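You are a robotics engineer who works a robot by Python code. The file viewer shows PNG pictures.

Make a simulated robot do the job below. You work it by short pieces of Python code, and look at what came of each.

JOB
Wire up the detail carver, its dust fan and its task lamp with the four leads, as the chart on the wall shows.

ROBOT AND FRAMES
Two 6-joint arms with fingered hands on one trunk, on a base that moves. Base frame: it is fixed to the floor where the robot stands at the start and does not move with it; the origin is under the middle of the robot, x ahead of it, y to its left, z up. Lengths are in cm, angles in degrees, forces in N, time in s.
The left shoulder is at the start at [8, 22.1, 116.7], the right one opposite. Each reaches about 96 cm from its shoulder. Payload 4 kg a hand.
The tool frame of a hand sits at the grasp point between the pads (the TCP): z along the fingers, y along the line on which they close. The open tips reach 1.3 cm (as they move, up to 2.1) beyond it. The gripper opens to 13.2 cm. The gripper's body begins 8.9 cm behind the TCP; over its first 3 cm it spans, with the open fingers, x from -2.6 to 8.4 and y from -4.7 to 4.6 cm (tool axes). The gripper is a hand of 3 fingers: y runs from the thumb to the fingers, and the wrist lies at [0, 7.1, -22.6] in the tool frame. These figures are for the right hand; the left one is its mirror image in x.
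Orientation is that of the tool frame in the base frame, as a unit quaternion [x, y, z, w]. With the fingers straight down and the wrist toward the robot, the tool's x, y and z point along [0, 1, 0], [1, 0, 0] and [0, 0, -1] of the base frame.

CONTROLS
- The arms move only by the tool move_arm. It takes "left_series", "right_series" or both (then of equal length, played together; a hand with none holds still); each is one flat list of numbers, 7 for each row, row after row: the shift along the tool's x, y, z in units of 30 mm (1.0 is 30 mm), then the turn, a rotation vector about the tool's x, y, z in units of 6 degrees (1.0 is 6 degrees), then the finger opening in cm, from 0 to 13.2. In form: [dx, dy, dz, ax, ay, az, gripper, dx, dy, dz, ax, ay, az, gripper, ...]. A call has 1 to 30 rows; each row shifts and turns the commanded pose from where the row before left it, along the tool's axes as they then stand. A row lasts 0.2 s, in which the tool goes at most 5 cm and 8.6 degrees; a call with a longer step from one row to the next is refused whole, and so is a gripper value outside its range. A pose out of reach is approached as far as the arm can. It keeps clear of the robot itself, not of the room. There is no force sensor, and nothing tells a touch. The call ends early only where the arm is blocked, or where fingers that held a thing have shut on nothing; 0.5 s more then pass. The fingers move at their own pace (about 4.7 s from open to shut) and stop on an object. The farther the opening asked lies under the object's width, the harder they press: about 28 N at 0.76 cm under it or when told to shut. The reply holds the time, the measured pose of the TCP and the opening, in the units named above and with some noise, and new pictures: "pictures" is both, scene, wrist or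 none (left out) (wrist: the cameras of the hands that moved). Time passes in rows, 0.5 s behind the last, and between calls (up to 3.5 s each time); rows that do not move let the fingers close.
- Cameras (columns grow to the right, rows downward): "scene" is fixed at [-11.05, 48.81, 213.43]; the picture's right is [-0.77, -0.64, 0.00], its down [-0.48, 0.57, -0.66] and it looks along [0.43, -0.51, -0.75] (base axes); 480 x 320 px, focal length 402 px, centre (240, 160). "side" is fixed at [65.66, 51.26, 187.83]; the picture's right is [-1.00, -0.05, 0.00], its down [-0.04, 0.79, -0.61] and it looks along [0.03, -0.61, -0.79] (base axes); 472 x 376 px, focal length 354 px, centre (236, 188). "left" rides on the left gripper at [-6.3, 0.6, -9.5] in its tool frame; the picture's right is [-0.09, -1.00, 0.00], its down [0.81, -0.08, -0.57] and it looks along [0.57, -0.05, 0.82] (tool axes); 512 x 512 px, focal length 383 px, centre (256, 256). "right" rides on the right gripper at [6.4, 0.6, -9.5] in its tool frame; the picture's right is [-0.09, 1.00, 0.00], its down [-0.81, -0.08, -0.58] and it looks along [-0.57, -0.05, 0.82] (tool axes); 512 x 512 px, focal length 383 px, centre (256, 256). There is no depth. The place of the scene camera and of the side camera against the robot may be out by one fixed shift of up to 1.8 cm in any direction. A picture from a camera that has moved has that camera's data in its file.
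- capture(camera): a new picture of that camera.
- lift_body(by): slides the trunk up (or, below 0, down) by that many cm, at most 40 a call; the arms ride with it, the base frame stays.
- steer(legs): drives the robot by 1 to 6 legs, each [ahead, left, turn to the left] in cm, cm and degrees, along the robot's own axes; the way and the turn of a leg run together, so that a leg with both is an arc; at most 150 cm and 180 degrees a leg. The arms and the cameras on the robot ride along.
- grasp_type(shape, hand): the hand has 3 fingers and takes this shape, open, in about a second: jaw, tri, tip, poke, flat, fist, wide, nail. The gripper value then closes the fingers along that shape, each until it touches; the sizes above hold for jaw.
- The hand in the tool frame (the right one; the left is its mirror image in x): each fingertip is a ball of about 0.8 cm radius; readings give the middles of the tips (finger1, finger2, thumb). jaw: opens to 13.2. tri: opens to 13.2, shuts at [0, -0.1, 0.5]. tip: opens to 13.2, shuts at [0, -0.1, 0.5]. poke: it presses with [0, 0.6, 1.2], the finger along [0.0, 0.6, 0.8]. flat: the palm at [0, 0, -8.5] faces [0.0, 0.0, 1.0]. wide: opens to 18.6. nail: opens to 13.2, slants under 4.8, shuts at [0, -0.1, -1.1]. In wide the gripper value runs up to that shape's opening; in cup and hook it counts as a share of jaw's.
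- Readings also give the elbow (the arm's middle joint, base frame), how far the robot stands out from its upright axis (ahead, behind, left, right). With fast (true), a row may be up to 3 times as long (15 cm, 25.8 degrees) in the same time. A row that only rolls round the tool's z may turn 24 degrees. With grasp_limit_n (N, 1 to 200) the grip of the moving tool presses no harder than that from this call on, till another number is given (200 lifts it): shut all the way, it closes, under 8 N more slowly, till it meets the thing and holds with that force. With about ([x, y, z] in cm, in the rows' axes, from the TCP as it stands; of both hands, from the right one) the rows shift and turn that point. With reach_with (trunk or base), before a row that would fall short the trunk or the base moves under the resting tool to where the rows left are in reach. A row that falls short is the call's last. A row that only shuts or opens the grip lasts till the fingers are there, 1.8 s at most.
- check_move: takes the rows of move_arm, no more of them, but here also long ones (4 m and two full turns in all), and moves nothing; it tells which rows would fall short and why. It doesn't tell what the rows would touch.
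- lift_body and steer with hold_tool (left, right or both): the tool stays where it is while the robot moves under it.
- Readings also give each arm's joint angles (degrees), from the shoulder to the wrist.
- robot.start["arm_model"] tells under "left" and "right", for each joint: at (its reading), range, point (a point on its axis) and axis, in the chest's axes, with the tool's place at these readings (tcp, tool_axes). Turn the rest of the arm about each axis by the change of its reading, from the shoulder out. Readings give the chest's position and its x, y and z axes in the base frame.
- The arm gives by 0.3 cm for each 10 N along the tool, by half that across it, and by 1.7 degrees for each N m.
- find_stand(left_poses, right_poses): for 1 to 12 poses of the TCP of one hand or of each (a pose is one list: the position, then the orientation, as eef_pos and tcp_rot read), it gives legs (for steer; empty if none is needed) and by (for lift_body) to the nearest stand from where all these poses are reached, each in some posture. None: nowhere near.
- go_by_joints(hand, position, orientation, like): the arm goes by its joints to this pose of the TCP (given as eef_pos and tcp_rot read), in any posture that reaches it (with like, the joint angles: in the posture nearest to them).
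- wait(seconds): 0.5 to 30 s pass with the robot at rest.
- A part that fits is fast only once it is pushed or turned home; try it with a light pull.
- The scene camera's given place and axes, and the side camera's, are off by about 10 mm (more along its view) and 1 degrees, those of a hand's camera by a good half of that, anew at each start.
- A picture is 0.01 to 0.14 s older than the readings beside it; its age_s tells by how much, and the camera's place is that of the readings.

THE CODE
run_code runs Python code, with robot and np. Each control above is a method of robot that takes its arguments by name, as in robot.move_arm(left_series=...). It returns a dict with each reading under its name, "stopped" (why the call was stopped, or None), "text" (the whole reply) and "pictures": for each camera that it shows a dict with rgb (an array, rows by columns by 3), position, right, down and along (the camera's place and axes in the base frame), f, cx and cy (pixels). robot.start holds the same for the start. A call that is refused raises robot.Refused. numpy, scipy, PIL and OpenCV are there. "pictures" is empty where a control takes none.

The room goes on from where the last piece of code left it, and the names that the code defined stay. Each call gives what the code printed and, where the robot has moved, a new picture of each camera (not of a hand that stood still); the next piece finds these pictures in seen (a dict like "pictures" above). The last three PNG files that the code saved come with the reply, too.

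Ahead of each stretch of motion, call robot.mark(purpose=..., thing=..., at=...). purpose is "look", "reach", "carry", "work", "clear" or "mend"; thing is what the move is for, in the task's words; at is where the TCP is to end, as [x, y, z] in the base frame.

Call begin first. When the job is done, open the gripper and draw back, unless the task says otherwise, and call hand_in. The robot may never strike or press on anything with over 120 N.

Request:
begin()

```text
The code runs in /workdir/runs/start0.
clock: 0.0
left_eef_pos: [57.33, 40.03, 63.58]
left_tcp_rot: [0.685, 0.685, 0.224, 0.105]
left_grip_width: 13.21
left_shape: jaw
left_fingertips: [[-1.2, 7.44, 0.55], [1.24, 7.4, 0.5], [-0.01, -7.44, 0.33]]
left_joint angles: [17.2, 15.1, 0.0, 90.1, -13.5, -114.7, -18.5]
left_elbow: [20.53, 25.99, 81.25]
right_eef_pos: [23.67, -24.42, 122.21]
right_tcp_rot: [0.707, 0.707, 0.0, -0.001]
right_grip_width: 13.19
right_shape: jaw
right_fingertips: [[1.22, 7.35, 0.56], [-1.15, 7.45, 0.5], [-0.02, -7.53, 0.41]]
right_joint angles: [6.0, 79.9, 0.0, 132.4, 4.0, 107.9, -3.4]
right_elbow: [45.51, -26.08, 113.75]
trunk travel left (down, up): [-42.0, 42.0]
robot x, y, heading: [-0.11, -0.01, 0.1]
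stands out: [65.4, 29.0, 42.4, 31.4]
chest position: [0.31, 0.05, 116.64]
chest axes: [[1.0, 0.0, -0.0027], [0.0, 1.0, -0.0002], [0.0027, 0.0002, 1.0]]
at 0 s; pictures: scene, right, left, side
```

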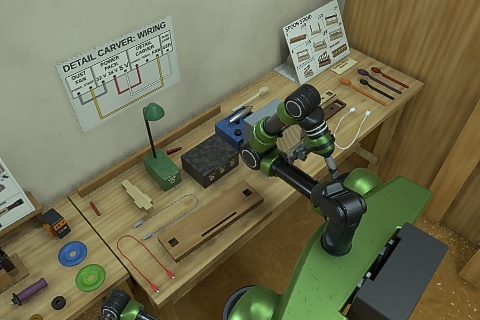

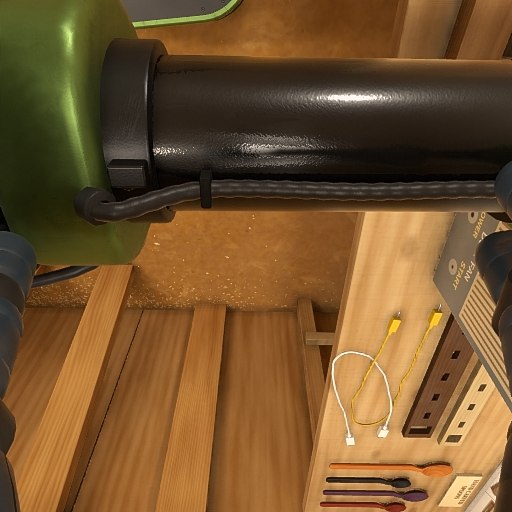

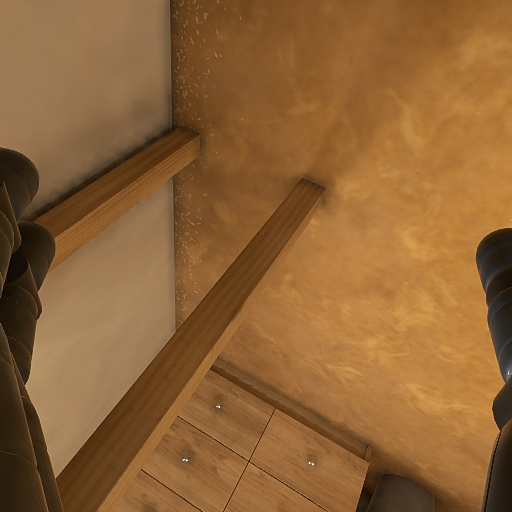

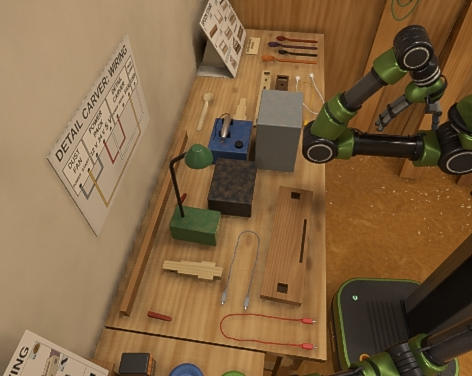

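```python
import numpy as np, json
from PIL import Image
s=robot.start
print(s.keys())
for k,v in s.items():
    if k not in('pictures','text'): print(k,v)
for c,p in s['pictures'].items():
    print(c,{k:v for k,v in p.items() if k!='rgb'})
def crop(p,box,sc,name):
    im=Image.fromarray(p['rgb'] if isinstance(p,dict) else p).crop(box)
    im=im.resize((int(im.width*sc),int(im.height*sc)),Image.LANCZOS); im.save(name)
crop(s['pictures']['scene'],(40,0,200,140),7,'a.png')
crop(s['pictures']['scene'],(100,60,400,310),4,'b.png')
crop(s['pictures']['side'],(130,30,360,370),4,'c.png')
```

```text
dict_keys(['stopped', 'text', 'clock', 'left_eef_pos', 'left_tcp_rot', 'left_grip_width', 'left_shape', 'left_fingertips', 'left_joint angles', 'left_elbow', 'right_eef_pos', 'right_tcp_rot', 'right_grip_width', 'right_shape', 'right_fingertips', 'right_joint angles', 'right_elbow', 'trunk travel left (down, up)', 'robot x, y, heading', 'stands out', 'chest position', 'chest axes', 'pictures', 'arm_model'])
stopped None
clock 0.0
left_eef_pos [57.33, 40.03, 63.58]
left_tcp_rot [0.685, 0.685, 0.224, 0.105]
left_grip_width 13.21
left_shape jaw
left_fingertips [[-1.2, 7.44, 0.55], [1.24, 7.4, 0.5], [-0.01, -7.44, 0.33]]
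left_joint angles [17.2, 15.1, 0.0, 90.1, -13.5, -114.7, -18.5]
left_elbow [20.53, 25.99, 81.25]
right_eef_pos [23.67, -24.42, 122.21]
right_tcp_rot [0.707, 0.707, 0.0, -0.001]
right_grip_width 13.19
right_shape jaw
right_fingertips [[1.22, 7.35, 0.56], [-1.15, 7.45, 0.5], [-0.02, -7.53, 0.41]]
right_joint angles [6.0, 79.9, 0.0, 132.4, 4.0, 107.9, -3.4]
right_elbow [45.51, -26.08, 113.75]
trunk travel left (down, up) [-42.0, 42.0]
robot x, y, heading [-0.11, -0.01, 0.1]
stands out [65.4, 29.0, 42.4, 31.4]
chest position [0.31, 0.05, 116.64]
chest axes [[1.0, 0.0, -0.0027], [0.0, 1.0, -0.0002], [0.0027, 0.0002, 1.0]]
arm_model {'left': {'at': [17.18, 15.07, 0.0, 90.14, -13.46, -114.72, -18.45], 'range': [[-107.0, 107.0], [-66.0, 124.0], [0.0, 0.0], [2.0, 147.0], [-164.0, 164.0], [-115.0, 115.0], [-172.0, 172.0]], 'point': [[7.65, 22.06, 10.4], [7.68, 22.06, 0.04], [10.51, 22.93, -10.82], [20.59, 26.03, -35.15], [31.64, 29.44, -35.91], [53.06, 36.07, -29.75], [51.49, 37.13, -36.49]], 'axis': [[-0.0027, -0.0002, 1.0], [0.2954, -0.9554, 0.0006], [0.0, 0.0, 0.0], [0.2954, -0.9554, 0.0006], [-0.9212, -0.285, -0.2649], [0.3462, -0.911, -0.2239], [0.224, -0.1514, 0.9627]], 'slides': [False, False, False, False, False, False, False], 'tcp': [57.02, 40.06, -52.71], 'tool_axes': [[-0.0401, 0.9856, 0.1644], [0.8899, -0.0396, 0.4544], [0.4543, 0.1645, -0.8755]]}, 'right': {'at': [6.01, 79.87, 0.0, 132.45, 4.05, 107.89, -3.37], 'range': [[-107.0, 107.0], [-66.0, 124.0], [0.0, 0.0], [2.0, 147.0], [-164.0, 164.0], [-115.0, 115.0], [-172.0, 172.0]], 'point': [[7.65, -22.11, 10.39], [7.68, -22.11, 0.03], [18.7, -23.26, -1.92], [45.06, -26.04, -2.73], [42.4, -25.76, 8.54], [29.99, -24.47, 28.16], [25.51, -24.46, 22.78]], 'axis': [[0.0027, 0.0002, -1.0], [-0.1047, -0.9945, -0.0005], [0.0,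 0.0, 0.0], [-0.1047, -0.9945, -0.0005], [-0.534, 0.0558, 0.8437], [-0.0452, -0.9983, 0.0374], [-0.6394, 0.0002, -0.7689]], 'slides': [False, False, False, False, False, False, False], 'tcp': [23.01, -24.46, 5.57], 'tool_axes': [[0.0, 1.0, 0.0002], [1.0, 0.0, 0.0044], [0.0044, 0.0002, -1.0]]}}
scene {'position': array([-11.05,  48.81, 213.43]), 'right': array([-0.7662, -0.6426,  0.    ]), 'down': array([-0.4812,  0.5737, -0.6628]), 'along': array([ 0.426 , -0.5079, -0.7488]), 'f': 402.4, 'cx': 240.0, 'cy': 160.0, 'age_s': 0.023}
right {'position': array([ 24.16, -18.14, 131.66]), 'right': array([ 9.958e-01, -9.180e-02, -3.000e-04]), 'down': array([-0.0748, -0.8139,  0.5762]), 'along': array([-0.0531, -0.5737, -0.8173]), 'f': 383.1, 'cx': 256.0, 'cy': 256.0, 'age_s': 0.033}
left {'position': array([53.84, 32.2 , 71.19]), 'right': array([-0.8851, -0.0507, -0.4626]), 'down': array([-0.3569,  0.7116,  0.6051]), 'along': array([ 0.2985,  0.7007, -0.648 ]), 'f': 383.1, 'cx': 256.0, 'cy': 256.0, 'age_s': 0.033}
side {'position': array([ 65.66,  51.26, 187.83]), 'right': array([-0.9988, -0.0496,  0.    ]), 'down': array([-0.0391,  0.788 , -0.6144]), 'along': array([ 0.0305, -0.6137, -0.789 ]), 'f': 354.2, 'cx': 236.0, 'cy': 188.0, 'age_s': 0.034}
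at 0 s; pictures: a.png, b.png, c.png
```

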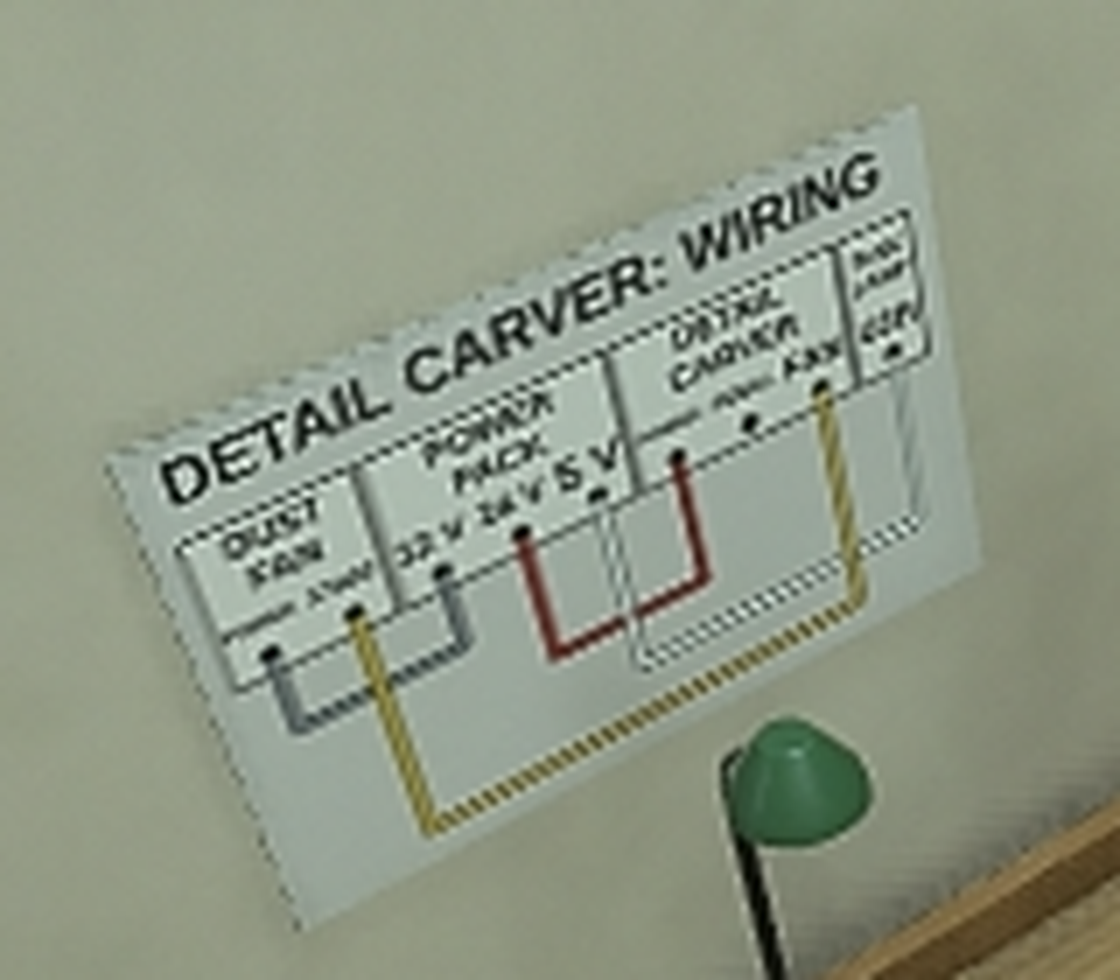

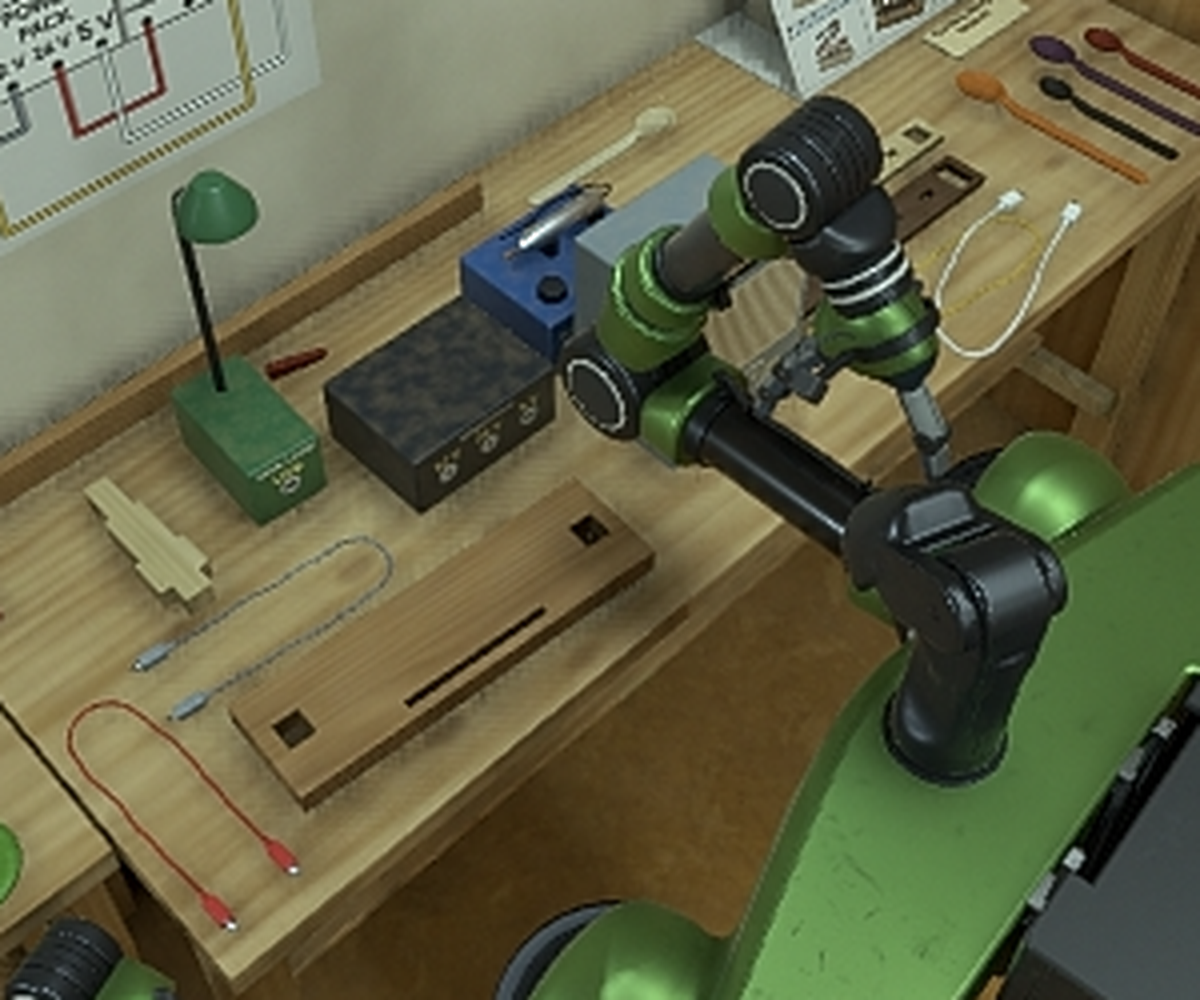

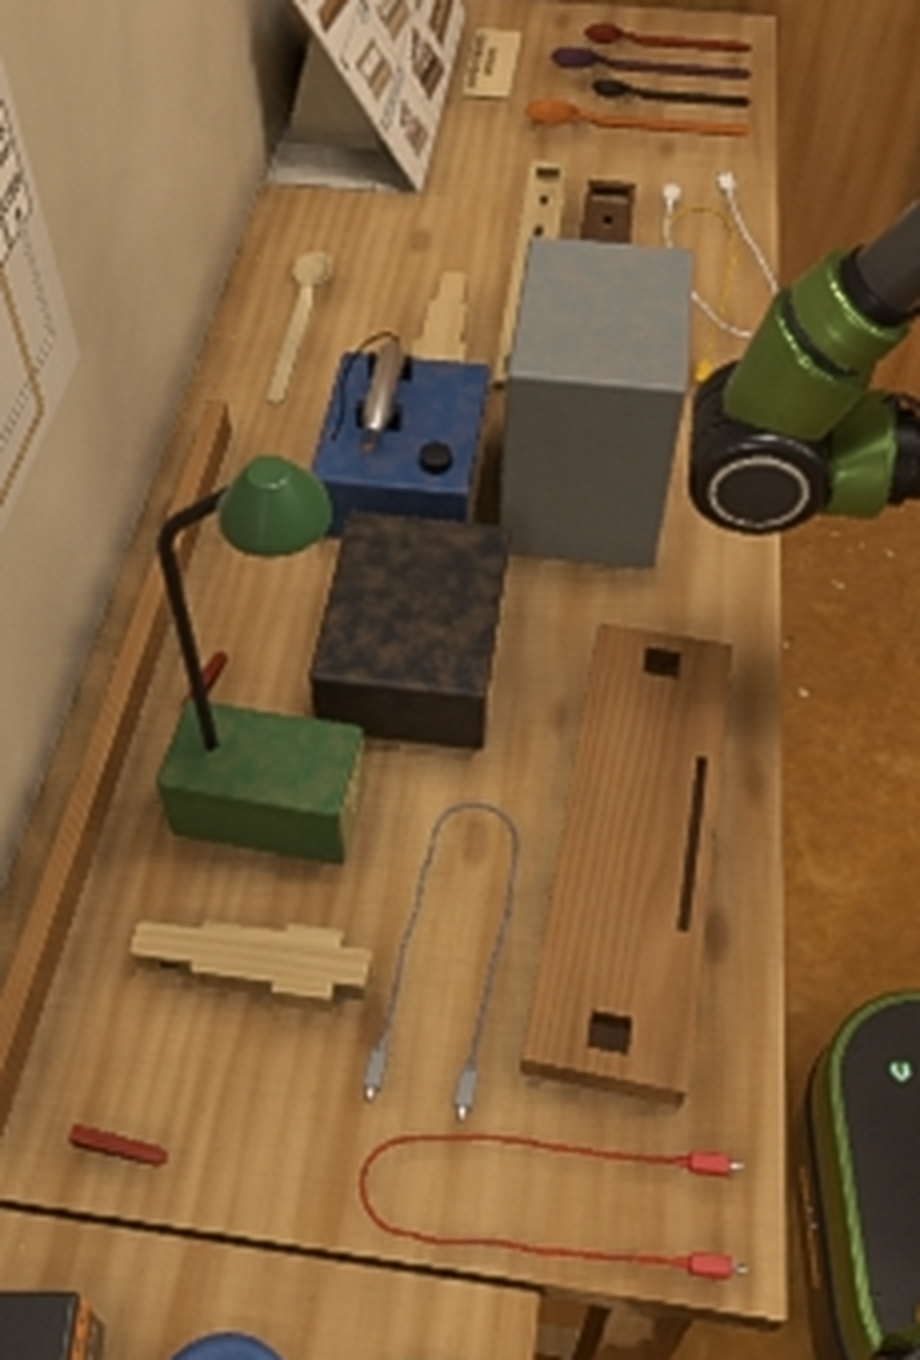

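```python
from scipy.spatial.transform import Rotation as Rot
import cv2
def ray(p,u,v):
    d=np.array(p['along'])+np.array(p['right'])*(u-p['cx'])/p['f']+np.array(p['down'])*(v-p['cy'])/p['f']
    return np.array(p['position'],float),d/np.linalg.norm(d)
def onz(p,u,v,z):
    o,d=ray(p,u,v); return o+d*(z-o[2])/d[2]
def proj(p,X):
    d=np.array(X,float)-p['position']; w=d@p['along']
    return np.array([p['cx']+p['f']*(d@p['right'])/w,p['cy']+p['f']*(d@p['down'])/w])
def tri(*obs):
    A=np.zeros((3,3));b=np.zeros(3);rs=[]
    for p,u,v in obs:
        o,d=ray(p,u,v);M=np.eye(3)-np.outer(d,d);A+=M;b+=M@o;rs.append((o,M))
    X=np.linalg.solve(A,b)
    return X,[float(np.linalg.norm(M@(X-o))) for o,M in rs]
def avg(cam,n=6):
    ps=[robot.capture(camera=cam)['pictures'][cam] for i in range(n)]
    p=dict(ps[-1]); p['rgb']=np.mean([q['rgb'].astype(float) for q in ps],0).round().astype(np.uint8)
    for k in('position','right','down','along'): p[k]=np.mean([q[k] for q in ps],0)
    return p
np.set_printoptions(precision=2,suppress=True)
S0=avg('scene');D0=avg('side');R0=avg('right')
def sc(u,v): return (S0,100+u/4,60+v/4)
def sd(u,v): return (D0,130+u/4,30+v/4)
pts={'red1':(sc(282,857),sd(710,1164)),'red2':(sc(217,910),sd(710,1266)),'grey1':(sc(152,657),sd(376,1070)),'grey2':(sc(190,704),sd(466,1090)),
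'white1':(sc(1010,200),sd(671,196)),'white2':(sc(1071,213),sd(726,184)),'benchcorner':(sc(232,978),sd(786,1320)),
'pack_FLtop':(sc(414,466),sd(487,695)),'pack_BLtop':(sc(325,388),sd(312,680)),'pack_FLbot':(sc(420,512),sd(482,746)),
'lamp_FLtop':(sc(250,478),sd(342,812)),'lamp_FLbot':(sc(262,525),sd(342,862)),'lamp_FRtop':(sc(318,437),sd(363,730)),
'blue_BLtop':(sc(460,260),sd(312,476)),'blue_FLtop':(sc(553,330),sd(470,487)),'knob':(sc(552,286),sd(436,455)),
'fan_BLtop':(sc(576,238),sd(510,376)),'fan_BRtop':(sc(708,155),sd(533,238)),'shade':(sc(208,178),sd(270,468)),
'board1':(sc(232,712),sd(522,1062)),'board2':(sc(302,797),sd(684,1094)),'board3':(sc(654,553),sd(731,645)),'board4':(sc(575,478),sd(600,625))}
for k,o in pts.items(): print(k,*tri(*o))
crop(R0,(300,200,512,512),4,'a.png')
crop(D0,(40,30,160,240),6,'b.png')
crop(S0,(40,0,200,140),7,'c.png')
print(robot.capture(camera='side')['text'])
```

```text
red1 [46.85 17.29 84.41] [0.6900721393945637, 0.6900721393945662]
red2 [47.42 24.2  84.75] [0.7715925658914308, 0.7715925658914266]
grey1 [71.35 11.09 83.37] [0.8145398689028706, 0.8145398689028608]
grey2 [64.52 12.35 83.76] [0.8776203999980748, 0.8776203999980776]
white1 [  42.48 -100.75   82.24] [0.12401494572194056, 0.12401494572193243]
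white2 [  35.54 -103.13   82.52] [0.1574207628758633, 0.1574207628758234]
benchcorner [42.45 27.21 84.15] [0.7898222162302988, 0.7898222162302886]
pack_FLtop [ 63.87 -18.08  90.94] [0.331462817697638, 0.33146281769762315]
pack_BLtop [ 78.99 -20.41  89.24] [0.5653773922307945, 0.565377392230802]
pack_FLbot [ 64.05 -18.3   83.02] [0.44465918210114463, 0.4446591821011405]
lamp_FLtop [75.13 -6.59 90.69] [0.560123537785173, 0.5601235377851784]
lamp_FLbot [75.54 -6.88 82.28] [0.7014433077020121, 0.7014433077020088]
lamp_FRtop [ 74.1  -14.77  90.24] [0.5524048437327537, 0.5524048437327426]
blue_BLtop [ 81.21 -43.82  89.57] [0.14839473442046724, 0.1483947344204653]
blue_FLtop [ 65.91 -41.84  90.52] [0.13046950135978386, 0.130469501359809]
knob [ 69.39 -45.63  91.4 ] [0.3066004934341096, 0.3066004934341008]
fan_BLtop [ 62.9  -41.73 105.1 ] [0.24903089699904116, 0.24903089699901385]
fan_BRtop [ 60.88 -60.96 104.83] [0.07357986813240437, 0.07357986813238306]
shade [ 78.62 -11.67 123.76] [0.3690575711816297, 0.36905757118159077]
board1 [60.41 10.57 84.78] [0.7113406115572527, 0.7113406115572602]
board2 [48.71 12.88 86.24] [0.7684945723997884, 0.768494572399779]
board3 [ 41.71 -28.31  85.62] [0.14580299532433572, 0.14580299532434224]
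board4 [ 53.56 -30.4   85.51] [0.36430711537671157, 0.3643071153767]
taken
at 0 s; pictures: a.png, b.png, c.png
```

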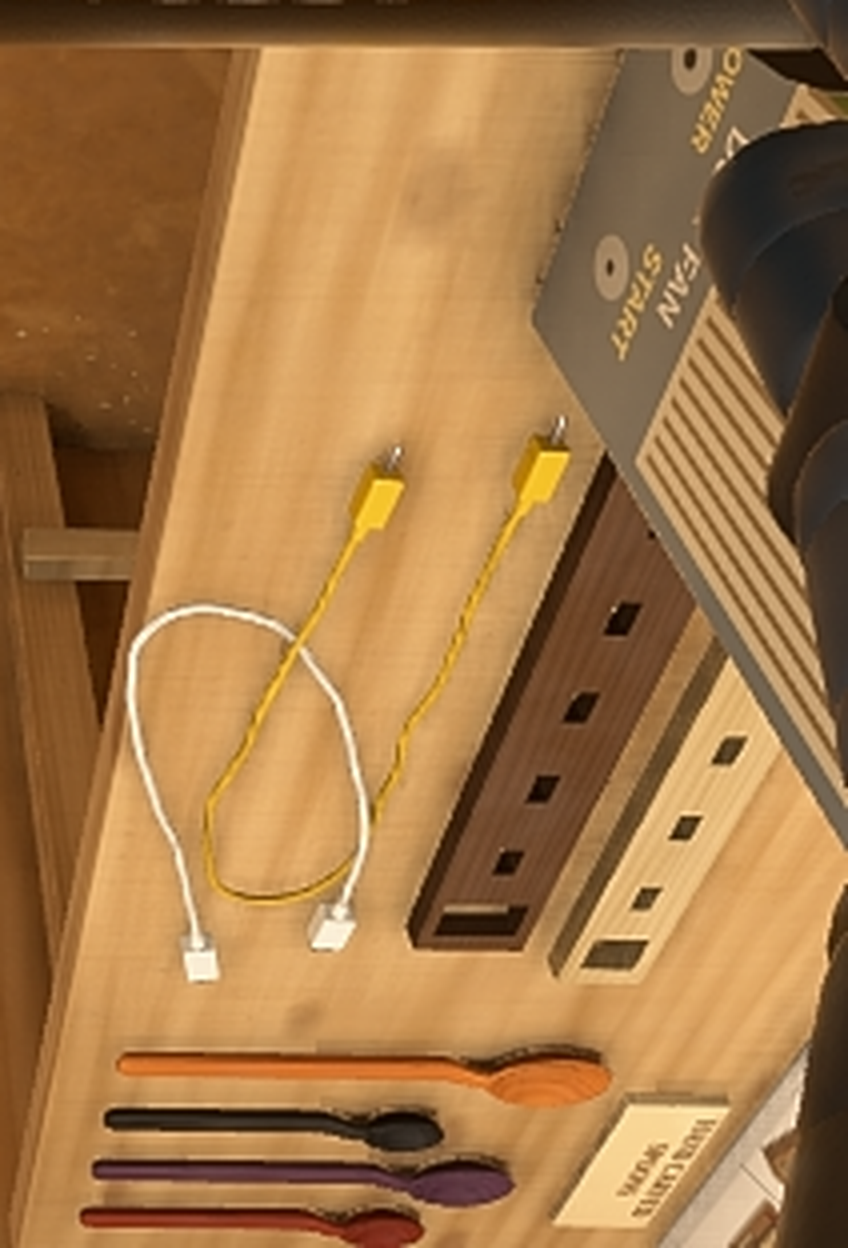

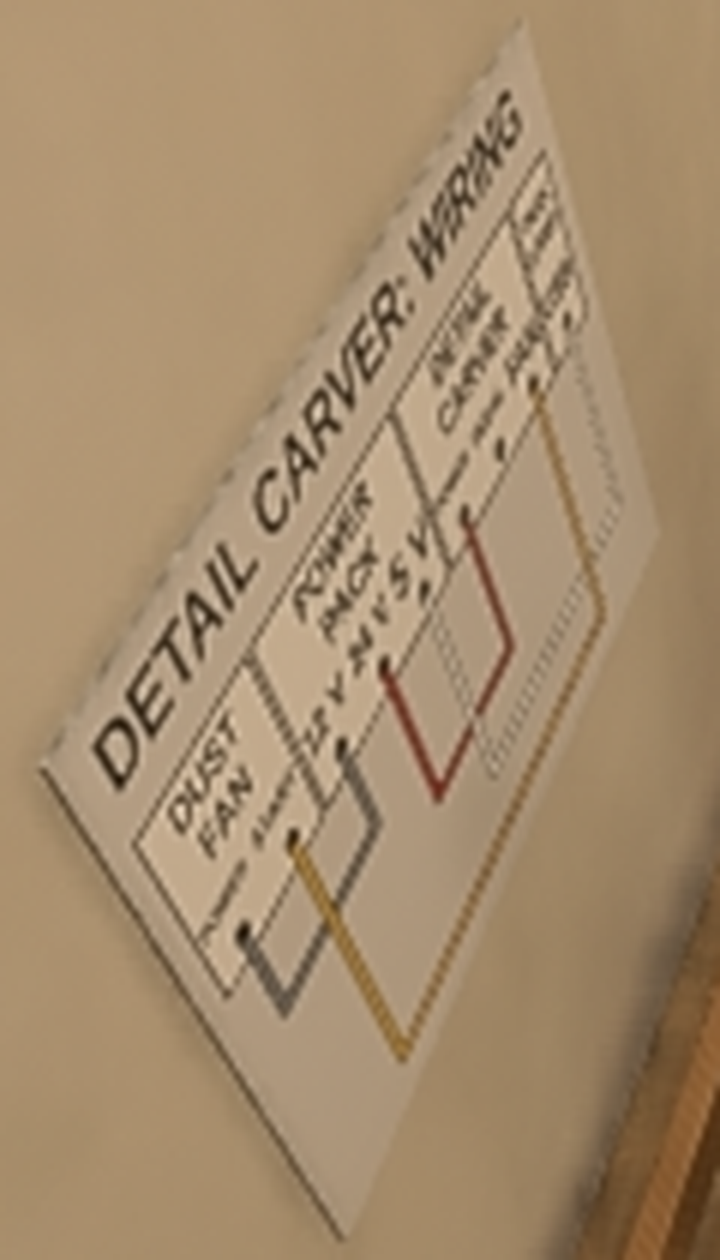

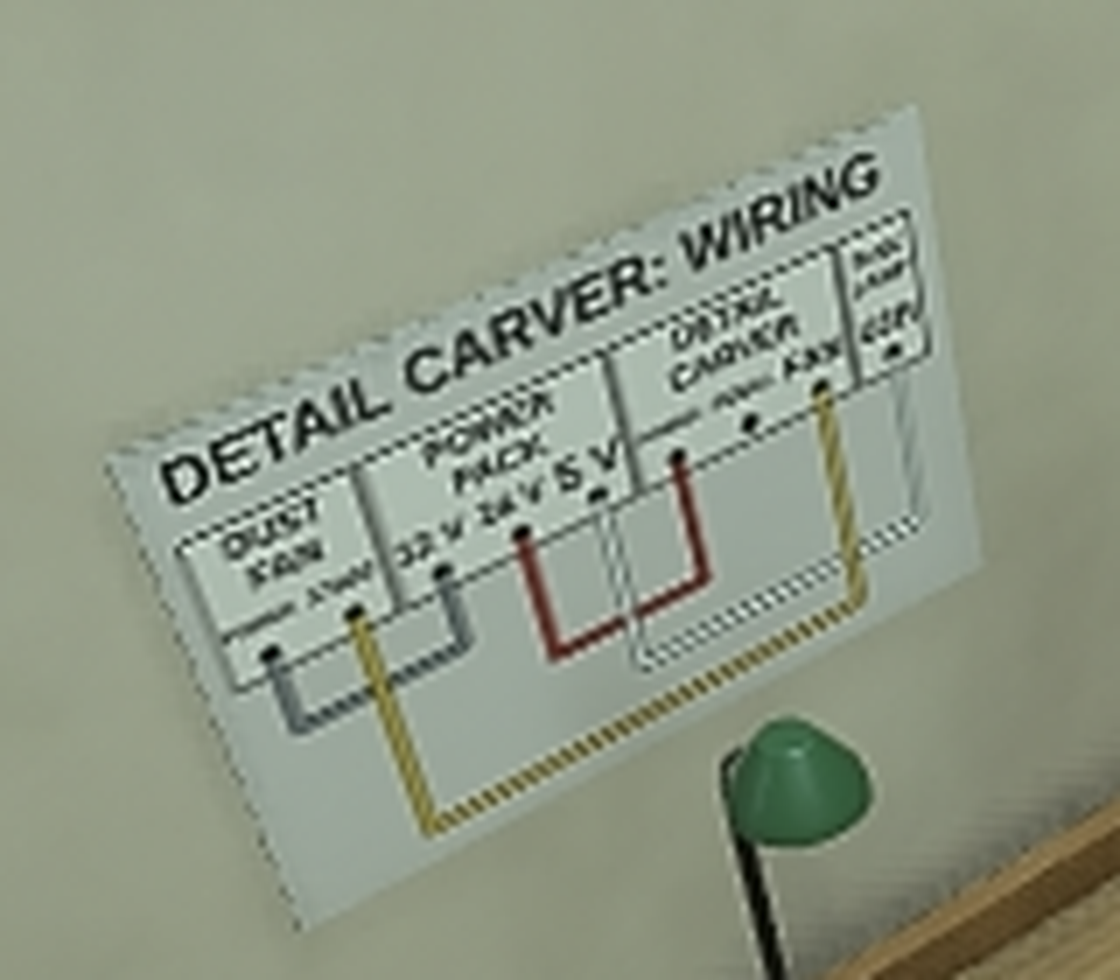

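```python
print('nb corner',tri(sc(112,850),sd(540,1292)))
def rr(u,v): return (R0,300+u/4,200+v/4)
print('w1',tri(rr(333,925),sd(671,196)),tri(rr(333,925),sc(1010,200)))
print('w2',tri(rr(201,958),sd(726,184)),tri(rr(201,958),sc(1071,213)))
for n,uv in dict(y1=(380,497),y2=(543,470),fanFR=(532,318),fanF=(620,50),e1=(262,50),e2=(50,1000),dark=(412,945)).items(): print(n,onz(*rr(*uv),83))
crop(D0,(360,15,472,180),7,'a.png')
crop(S0,(205,80,345,190),8,'b.png')
crop(D0,(300,300,472,376),6,'c.png')
AM=robot.start['arm_model']
def fk(h,q):
    m=AM[h];R=np.eye(3);t=np.zeros(3);P=[];A=[]
    for i in range(7):
        p=np.array(m['point'][i]);a=np.array(m['axis'][i])
        P.append(R@p+t);A.append(R@a)
        if i==2: continue
        Ri=Rot.from_rotvec(a/np.linalg.norm(a)*np.radians(q[i]-m['at'][i])).as_matrix()
        t=t+R@(p-Ri@p);R=R@Ri
    T=R@Rot.from_matrix(np.array(m['tool_axes']).T).as_matrix()
    return R@np.array(m['tcp'])+t,T,np.array(P),np.array(A)
for h in('left','right'):
    x,T,P,A=fk(h,[0,0,0,90,0,0,0]);print(h,x,T,P,A,(P-x)@T,A[6]@T,sep='\n')
```

```text
nb corner (array([58.97, 26.15, 83.54]), [0.7801417332180467, 0.7801417332180357])
w1 (array([ 43.4 , -94.23,  87.73]), [0.7002007203405437, 0.7002007203405248]) (array([ 41.83, -94.86,  87.69]), [1.5234011985380567, 1.5234011985380596])
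w2 (array([ 36.78, -96.4 ,  88.02]), [0.6286933183876099, 0.6286933183876369]) (array([ 35.67, -99.31,  86.38]), [1.507489955931249, 1.5074899559312507])
y1 [ 44.24 -69.34  83.  ]
y2 [ 51.15 -68.31  83.  ]
fanFR [ 49.2  -59.58  83.  ]
fanF [ 50.21 -47.29  83.  ]
e1 [ 37.39 -46.11  83.  ]
e2 [  29.33 -110.67   83.  ]
dark [  50.33 -106.49   83.  ]
left
[ 67.59  22.06 -32.01]
[[ 0.   -0.64  0.76]
 [ 1.   -0.   -0.  ]
 [ 0.    0.76  0.64]]
[[  7.65  22.06  10.4 ]
 [  7.68  22.06   0.04]
 [  7.72  22.06 -11.22]
 [ 11.57  22.07 -37.45]
 [ 22.53  22.06 -41.22]
 [ 45.79  22.07 -41.16]
 [ 52.79  22.07 -41.14]]
[[-0. -0.  1.]
 [ 0. -1. -0.]
 [ 0.  0.  0.]
 [ 0. -1. -0.]
 [-1. -0. -0.]
 [ 0. -1. -0.]
 [-1.  0. -0.]]
[[  0.01  71.06 -18.46]
 [  0.    63.13 -25.12]
 [  0.    54.5  -32.35]
 [  0.    31.96 -46.32]
 [ -0.    22.01 -40.37]
 [  0.     7.07 -22.56]
 [  0.     2.56 -17.2 ]]
[ 0.    0.64 -0.77]
right
[ 67.59 -22.09 -32.03]
[[-0.   -0.64  0.76]
 [ 1.   -0.   -0.  ]
 [ 0.    0.76  0.64]]
[[  7.65 -22.11  10.39]
 [  7.68 -22.11   0.03]
 [  7.71 -22.1  -11.22]
 [ 11.58 -22.1  -37.46]
 [ 22.53 -22.09 -41.22]
 [ 45.78 -22.1  -41.16]
 [ 52.78 -22.09 -41.15]]
[[ 0.  0. -1.]
 [ 0. -1. -0.]
 [ 0.  0.  0.]
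 [ 0. -1. -0.]
 [ 1.  0.  0.]
 [-0. -1. -0.]
 [ 1.  0.  0.]]
[[ -0.01  71.07 -18.46]
 [ -0.01  63.13 -25.11]
 [  0.    54.52 -32.35]
 [ -0.    31.97 -46.31]
 [  0.    22.03 -40.37]
 [ -0.01   7.08 -22.56]
 [  0.     2.58 -17.2 ]]
[ 0.   -0.64  0.77]
at 0 s; pictures: a.png, b.png, c.png
```

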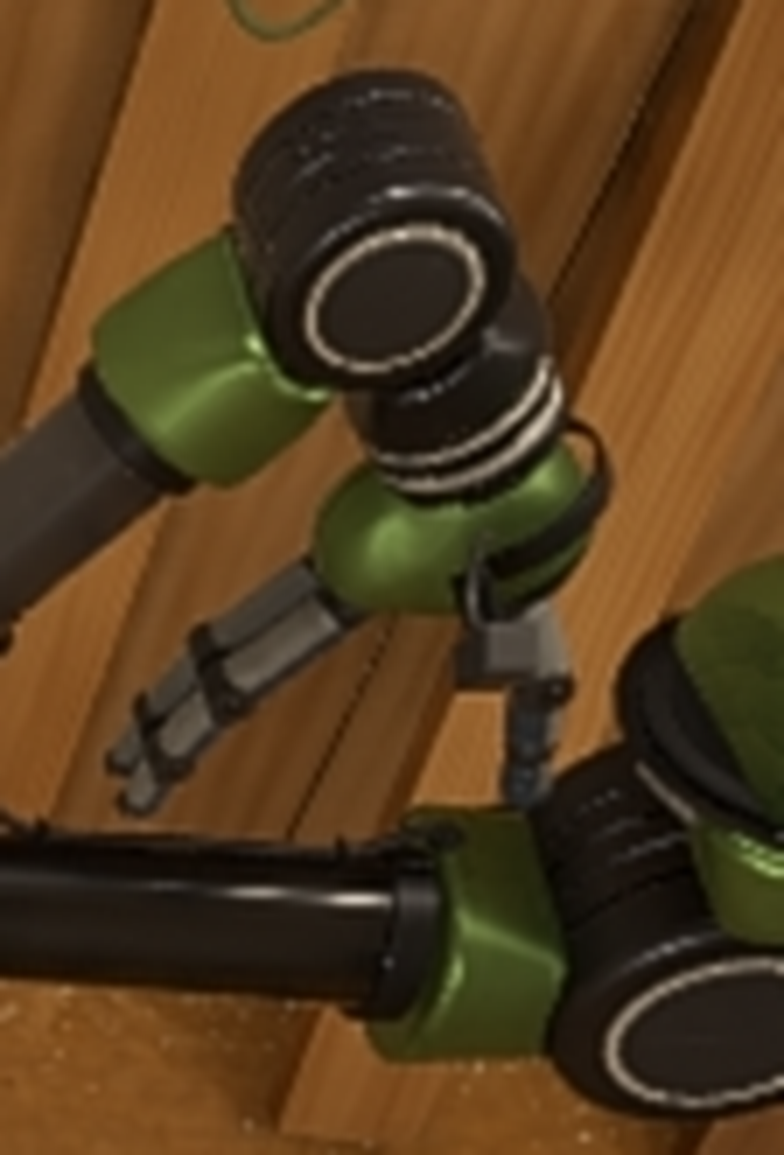

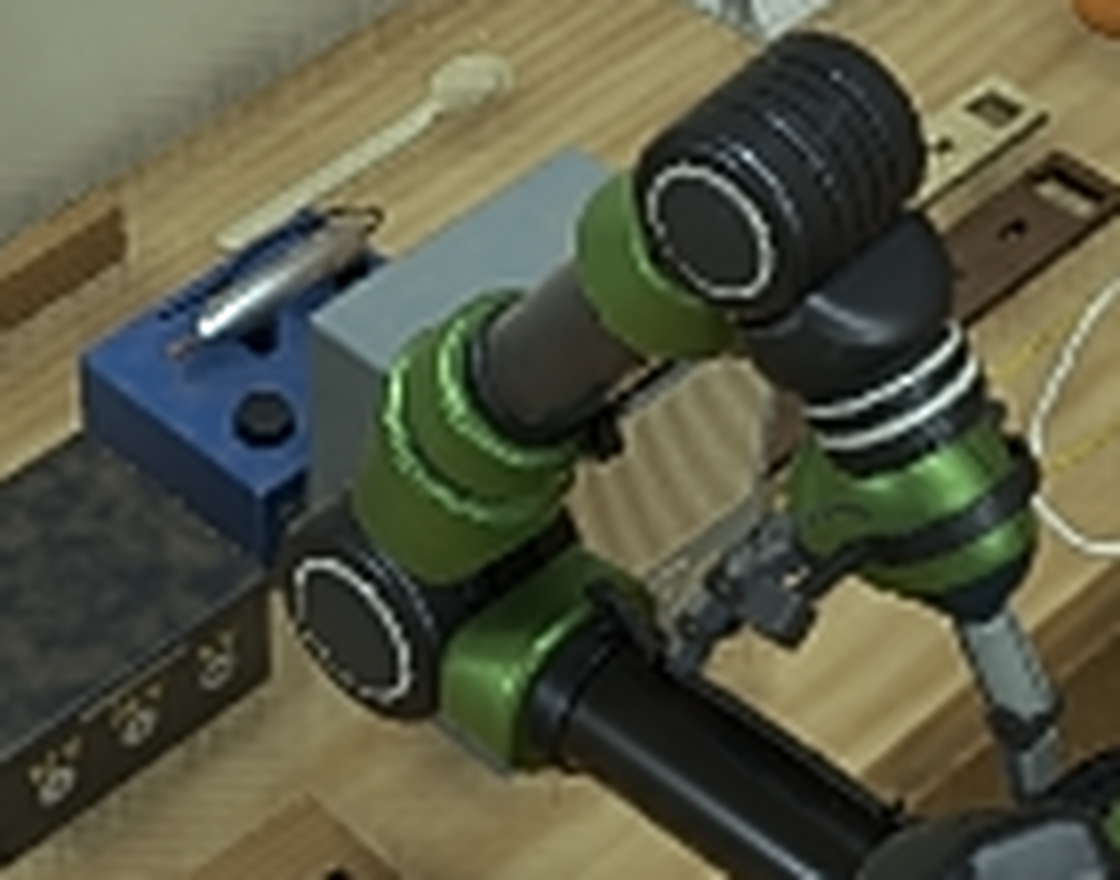

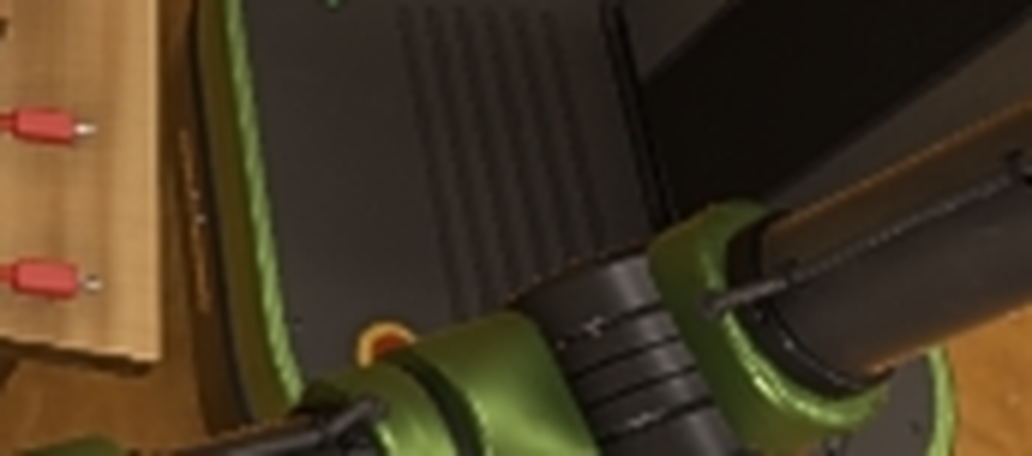

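```python
from scipy.spatial.transform import Slerp
from scipy.optimize import least_squares
ST=robot.capture(camera='side'); print(ST.keys())
ST=dict(robot.start)
IDX=[0,1,3,4,5,6]
def chest(st=None):
    st=st or ST
    return np.array(st['chest position']),np.array(st['chest axes']).T
def mkchest(x,y,z,hd=0): return np.array([x+.35,y,z]),Rot.from_euler('z',hd,degrees=True).as_matrix()
def ik(h,pos,R,q0,ch=None,it=60):
    c,C=ch or chest(); p=C.T@(np.array(pos)-c); Rr=C.T@R; q=np.array(q0,float)
    for k in range(it):
        x,T,P,A=fk(h,q)
        e=np.r_[p-x,20*Rot.from_matrix(Rr@T.T).as_rotvec()]
        if np.linalg.norm(e)<1e-2: break
        J=np.array([np.r_[np.cross(A[i],x-P[i]),20*A[i]] for i in IDX]).T
        dq=np.linalg.solve(J.T@J+0.5*np.eye(6),J.T@e); m=np.abs(dq).max()
        if m>.25: dq*=.25/m
        q[IDX]+=np.degrees(dq)
    return q,np.linalg.norm(e)
def margin(h,q):
    r=np.array(AM[h]['range']); return min(min(q[i]-r[i,0],r[i,1]-q[i]) for i in IDX)
def armpts(h,q,ch=None):
    c,C=ch or chest(); x,T,P,A=fk(h,q); return P@C.T+c
def Rpsi(psi,tx=0,ty=0):
    # fingers down, tool y at heading psi; then lean about tool x, y
    y=np.array([np.cos(np.radians(psi)),np.sin(np.radians(psi)),0]);z=np.array([0,0,-1.]);x=np.cross(y,z)
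    return np.c_[x,y,z]@Rot.from_euler('XY',[tx,ty],degrees=True).as_matrix()
def allik(h,pos,R,ch):
    out=[]
    for w in([0,-60,0],[0,-60,120],[0,-60,-120],[140,70,40],[-140,70,-40]):
        q,e=ik(h,pos,R,[0,30,0,70]+w,ch)
        q[4:]=(q[4:]+180)%360-180
        if e<.1 and not any(np.abs(q-o).max()<3 for o in out): out.append(q)
    return out
def show(h,name,pos,R,ch):
    qs=allik(h,pos,R,ch)
    print(h,name,'NONE' if not qs else '')
    for q in qs:
        P=armpts(h,q,ch);print('   ',q.round(),'m',round(margin(h,q)),'elbow',P[3].round(),'wrist',P[5].round())
for ch in [mkchest(0,0,145),mkchest(10,-25,148),mkchest(14,-48,152)]:
    print('=====',ch[0])
    show('right','fan180',(55.5,-50.5,101),Rpsi(175),ch)
    show('right','fan180 out',(42,-49,101),Rpsi(175),ch)
    show('right','fan0',(55.5,-50.5,101),Rpsi(-5),ch)
    show('right','fan0 out',(42,-49,101),Rpsi(-5),ch)
    show('left','red',(47,24,84.3),Rpsi(90),ch)
    show('left','grey',(71,11,84.3),Rpsi(-5),ch)
    show('left','pack',(61,-27,86.5),Rpsi(-95),ch)
    show('left','carver',(63,-46,86.5),Rpsi(-95),ch)
    show('right','yel',(44,-69,84.3),Rpsi(170),ch)
    show('right','carver',(62,-56,86.5),Rpsi(85),ch)
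```

```text
dict_keys(['stopped', 'text', 'taken', 'pictures'])
===== [  0.35   0.   145.  ]
right fan180 
    [ 35.  21.   0.  96.  19. -82. 154.] m 18 elbow [ 22. -32. 111.] wrist [ 48. -50. 124.]
    [  35.   21.    0.   96. -161.   81.  -26.] m 3 elbow [ 22. -32. 111.] wrist [ 48. -50. 124.]
right fan180 out 
    [ 44.   5.   0. 118.  24. -90. 148.] m 24 elbow [ 13. -27. 108.] wrist [ 35. -48. 124.]
    [  44.    5.    0.  118. -156.   90.  -32.] m 8 elbow [ 13. -27. 108.] wrist [ 35. -48. 124.]
right fan0 
    [  28.   41.    0.   62.  -23. -139.  -35.] m -24 elbow [ 32. -35. 119.] wrist [ 63. -51. 124.]
    [ 28.  41.   0.  62. 157. 139. 145.] m -24 elbow [ 32. -35. 119.] wrist [ 63. -51. 124.]
right fan0 out 
    [  34.   21.    0.   96.  -36. -148.  -55.] m -33 elbow [ 22. -32. 111.] wrist [ 49. -50. 124.]
    [ 34.  21.   0.  96. 144. 148. 125.] m -33 elbow [ 22. -32. 111.] wrist [ 49. -50. 124.]
left red 
    [  13.    3.    0.   92.   40. -102.   83.] m 13 elbow [ 13.  23. 108.] wrist [ 47.  31. 107.]
    [  13.    3.    0.   92. -140.  102.  -97.] m 13 elbow [ 13.  23. 108.] wrist [ 47.  31. 107.]
left grey NONE
left pack NONE
left carver NONE
right yel 
    [ 58.  27.   0.  59.  33. -61. 122.] m 49 elbow [ 19. -39. 113.] wrist [ 37. -68. 107.]
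    [  58.   27.    0.   59. -147.   61.  -58.] m 17 elbow [ 19. -39. 113.] wrist [ 37. -68. 107.]
right carver 
    [ 26.  43.   0.  35. -41. -67. -98.] m 33 elbow [ 33. -35. 120.] wrist [ 63. -49. 109.]
    [ 26.  43.   0.  35. 139.  67.  82.] m 25 elbow [ 33. -35. 120.] wrist [ 63. -49. 109.]
===== [ 10.35 -25.   148.  ]
right fan180 
    [  5.  -8.   0. 127.   0. -79. 180.] m -8 elbow [ 17. -47. 110.] wrist [ 48. -50. 124.]
    [   5.   -8.    0.  127. -180.   79.   -0.] m -16 elbow [ 17. -47. 110.] wrist [ 48. -50. 124.]
right fan180 out 
    [   4.  -31.    0.  144.   -0.  -73. -179.] m -7 elbow [  2. -46. 114.] wrist [ 35. -48. 124.]
    [  4. -31.   0. 144. 180.  73.   1.] m -16 elbow [  2. -46. 114.] wrist [ 35. -48. 124.]
right fan0 
    [   5.   13.    0.  102.   -0. -155.   -0.] m -40 elbow [ 30. -48. 112.] wrist [ 63. -51. 124.]
    [  5.  13.   0. 102. 180. 155. 180.] m -40 elbow [ 30. -48. 112.] wrist [ 63. -51. 124.]
right fan0 out 
    [   5.   -7.    0.  126.    1. -159.    1.] m -44 elbow [ 17. -47. 110.] wrist [ 49. -50. 124.]
    [   5.   -7.    0.  126. -179.  159. -179.] m -44 elbow [ 17. -47. 110.] wrist [ 49. -50. 124.]
left red 
    [  50.   10.    0.   77.   28. -118.   47.] m -3 elbow [ 25.   5. 112.] wrist [ 47.  31. 107.]
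    [  50.   10.    0.   77. -152.  118. -133.] m -3 elbow [ 25.   5. 112.] wrist [ 47.  31. 107.]
left grey NONE
left pack 
    [ -36.   24.    0.   62.  -35. -106.  -62.] m 9 elbow [ 33. -14. 115.] wrist [ 60. -34. 109.]
    [-36.  24.   0.  62. 145. 106. 118.] m 9 elbow [ 33. -14. 115.] wrist [ 60. -34. 109.]
left carver NONE
right yel 
    [ 48. -15.   0. 105.  27. -59. 135.] m 37 elbow [ 14. -43. 111.] wrist [ 37. -68. 107.]
    [  48.  -15.    0.  105. -153.   59.  -45.] m 11 elbow [ 14. -43. 111.] wrist [ 37. -68. 107.]
right carver 
    [  2.  10.   0.  82. -40. -93. -89.] m 22 elbow [ 28. -48. 112.] wrist [ 63. -49. 109.]
    [  2.  10.   0.  82. 140.  93.  91.] m 22 elbow [ 28. -48. 112.] wrist [ 63. -49. 109.]
===== [ 14.35 -48.   152.  ]
right fan180 
    [ -37.   -6.    0.  117.  -26.  -81. -141.] m 30 elbow [ 22. -70. 114.] wrist [ 48. -50. 124.]
    [-37.  -6.   0. 117. 154.  81.  39.] m 10 elbow [ 22. -70. 114.] wrist [ 48. -50. 124.]
right fan180 out 
    [ -59.  -18.    0.  129.  -35.  -90. -122.] m 18 elbow [ 18. -77. 115.] wrist [ 35. -48. 124.]
    [-59. -18.   0. 129. 145.  90.  58.] m 18 elbow [ 18. -77. 115.] wrist [ 35. -48. 124.]
right fan0 
    [ -25.   11.    0.   97.   31. -141.   49.] m -26 elbow [ 32. -65. 116.] wrist [ 63. -51. 124.]
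    [ -25.   11.    0.   97. -149.  141. -131.] m -26 elbow [ 32. -65. 116.] wrist [ 63. -51. 124.]
right fan0 out 
    [ -37.   -5.    0.  116.   39. -137.   65.] m -22 elbow [ 23. -70. 114.] wrist [ 49. -50. 124.]
    [ -37.   -5.    0.  116. -141.  137. -115.] m -22 elbow [ 23. -70. 114.] wrist [ 49. -50. 124.]
left red NONE
left grey NONE
left pack 
    [-12.   2.   0.  85. -40. -92. -83.] m 23 elbow [ 27. -27. 115.] wrist [ 60. -34. 109.]
    [-12.   2.   0.  85. 140.  92.  97.] m 23 elbow [ 27. -27. 115.] wrist [ 60. -34. 109.]
left carver 
    [ -34.   18.    0.   64.  -35. -102.  -62.] m 13 elbow [ 35. -34. 118.] wrist [ 62. -53. 109.]
    [-34.  18.   0.  64. 145. 102. 118.] m 13 elbow [ 35. -34. 118.] wrist [ 62. -53. 109.]
right yel 
    [  -9.  -33.    0.  110.  -19.  -40. -151.] m 21 elbow [  5. -73. 118.] wrist [ 37. -68. 107.]
    [ -9. -33.   0. 109. 161.  40.  29.] m 3 elbow [  5. -73. 118.] wrist [ 37. -68. 107.]
right carver 
    [ -28.   13.    0.   71.  -34. -105.  -60.] m 10 elbow [ 33. -65. 116.] wrist [ 63. -49. 109.]
    [-28.  13.   0.  71. 146. 105. 120.] m 10 elbow [ 33. -65. 116.] wrist [ 63. -49. 109.]
at 0 s; pictures: none, as the robot has not moved
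```

```python
from scipy.interpolate import PchipInterpolator
CMD={h:(np.array(ST[h+'_eef_pos']),Rot.from_quat(ST[h+'_tcp_rot']).as_matrix()) for h in('left','right')}
GR={'left':13.2,'right':13.2}
def meas(h,st=None):
    st=st or ST
    return np.array(st[h+'_eef_pos']),Rot.from_quat(st[h+'_tcp_rot']).as_matrix()
def upd(r):
    global ST
    if 'right_eef_pos' in r: ST=r
    if r['stopped']: print('STOPPED:',r['stopped'])
    return r
def status(h='right'):
    p,R=meas(h);c,C=CMD[h]
    print(h,'t',ST['clock'],'pos',p,'err',p-c,'rot err',np.degrees(Rot.from_matrix(R@C.T).as_rotvec()),'grip',ST[h+'_grip_width'],'q',ST[h+'_joint angles'],'chest',ST['chest position'],'base',ST['robot x, y, heading'],'\n  tips',ST[h+'_fingertips'])
def plan(h,wps,v=3.5,w=7.5,start=None,ease=True,n=None):
    # wps: list of (pos,R or None,grip or None); smooth path through them
    p0,R0_=start or CMD[h];P=[np.array(p0,float)];Rs=[R0_];G=[GR[h]]
    for wp in wps:
        P.append(np.array(wp[0],float));Rs.append(wp[1] if len(wp)>1 and wp[1] is not None else Rs[-1]);G.append(wp[2] if len(wp)>2 and wp[2] is not None else G[-1])
    RR=Rot.from_matrix(np.array(Rs))
    d=[max(np.linalg.norm(P[i+1]-P[i])/v,np.degrees((RR[i+1]*RR[i].inv()).magnitude())/w,1e-3) for i in range(len(P)-1)]
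    t=np.r_[0,np.cumsum(d)];fp=PchipInterpolator(t,np.array(P));fr=Slerp(t,RR)
    N=n or max(1,int(np.ceil(t[-1]+(1.0 if ease and t[-1]>2 else 0))))
    while True:
        wt=np.ones(N)
        if ease and N>3: wt[0]=wt[-1]=.5
        s=np.clip(np.cumsum(wt)/wt.sum()*t[-1],0,t[-1])
        pp=fp(s);rr_=fr(np.r_[0,s])
        if np.linalg.norm(np.diff(np.r_[[P[0]],pp],axis=0),axis=1).max()<4.9 and np.degrees((rr_[1:]*rr_[:-1].inv()).magnitude()).max()<8.5: break
        N+=1
    return [(pp[i],fr(s[i]).as_matrix(),float(np.interp(s[i],t,G))) for i in range(N)]
def torows(h,path,start=None):
    p,R=start or CMD[h];rows=[]
    for q,Q,g in path:
        rows.append(list(R.T@(q-p)/3)+list(np.degrees(Rot.from_matrix(R.T@Q).as_rotvec())/6)+[g]);p,R=q,Q
    return [[float(x) for x in r] for r in rows]
def sim(h,path,ch=None,q0=None,every=3):
    q=np.array(q0 if q0 is not None else ST[h+'_joint angles'],float);mm=1e9
    for i,(p,R,g) in enumerate(path):
        q,e=ik(h,p,R,q,ch);m=margin(h,q);mm=min(mm,m if e<.2 else -99)
        if every and (i%every==0 or i==len(path)-1):
            A=armpts(h,q,ch);print(i,p.round(1),q.round(),'e',round(e,2),'m',round(m),'elb',A[3].round(),'wr',A[5].round())
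    return q,mm
def run(h,path,pictures='none',**kw):
    k=int(np.ceil(len(path)/30));m=int(np.ceil(len(path)/k))
    for i in range(0,len(path),m):
        part=path[i:i+m];rows=torows(h,part)
        r=upd(robot.move_arm(**{h+'_series':sum(rows,[])},pictures=pictures,**kw))
        CMD[h]=(part[-1][0],part[-1][1]);GR[h]=part[-1][2]
        if r['stopped']:
            print(r['text']);status(h);CMD[h]=meas(h);return False
    status(h);return True
def resync():
    for h in CMD: CMD[h]=meas(h)
def mark(purpose,thing,at): robot.mark(purpose=purpose,thing=thing,at=[float(x) for x in at])
pl=plan('left',[((28,44,72),Rpsi(-55))])
sim('left',pl,every=1)
print(robot.check_move(left_series=sum(torows('left',pl),[]))['text'])
```

```text
0 [55.7 40.3 64. ] [  18.   14.    0.   92.  -15. -116.  -23.] e 0.0 m -1 elb [20. 26. 81.] wr [52. 36. 87.]
1 [52.4 40.7 65. ] [  19.   11.    0.   98.  -19. -120.  -33.] e 0.0 m -5 elb [18. 26. 81.] wr [50. 37. 88.]
2 [49.2 41.1 65.9] [  21.    9.    0.  103.  -23. -122.  -44.] e 0.0 m -7 elb [17. 25. 80.] wr [48. 37. 89.]
3 [45.9 41.6 66.9] [  23.    6.    0.  108.  -28. -123.  -55.] e 0.0 m -8 elb [15. 25. 80.] wr [45. 38. 90.]
4 [42.7 42.  67.8] [  25.    4.    0.  113.  -32. -124.  -66.] e 0.0 m -9 elb [14. 25. 79.] wr [43. 38. 91.]
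5 [39.4 42.5 68.7] [  26.    1.    0.  117.  -36. -123.  -77.] e 0.0 m -8 elb [12. 24. 79.] wr [41. 38. 92.]
6 [36.1 42.9 69.7] [  28.   -2.    0.  121.  -40. -122.  -87.] e 0.0 m -7 elb [10. 23. 79.] wr [38. 38. 93.]
7 [32.9 43.3 70.6] [  30.   -4.    0.  126.  -43. -120.  -98.] e 0.0 m -5 elb [ 9. 23. 79.] wr [36. 38. 94.]
8 [29.6 43.8 71.5] [  33.   -7.    0.  130.  -45. -117. -107.] e 0.0 m -2 elb [ 7. 22. 79.] wr [33. 38. 94.]
9 [28. 44. 72.] [  34.   -8.    0.  132.  -45. -116. -112.] e 0.0 m -1 elb [ 7. 21. 79.] wr [32. 38. 95.]
left hand would fall short: row 1, 2, 3, 4, 5, 6, 7, 8, 9 (row 1: joint 5 at its end (1 is at the shoulder); short by 0.9 cm and 2.0 degrees; another posture of the arm reaches the last pose; with reach_with the robot looks for a place from which the rows are in reach)
left fingertips at the last pose, as now bent (base frame): [[31.2, 37.3, 71.7], [33.2, 38.7, 71.7], [23.6, 50.2, 71.8]]
at 0 s; pictures: scene, side
```

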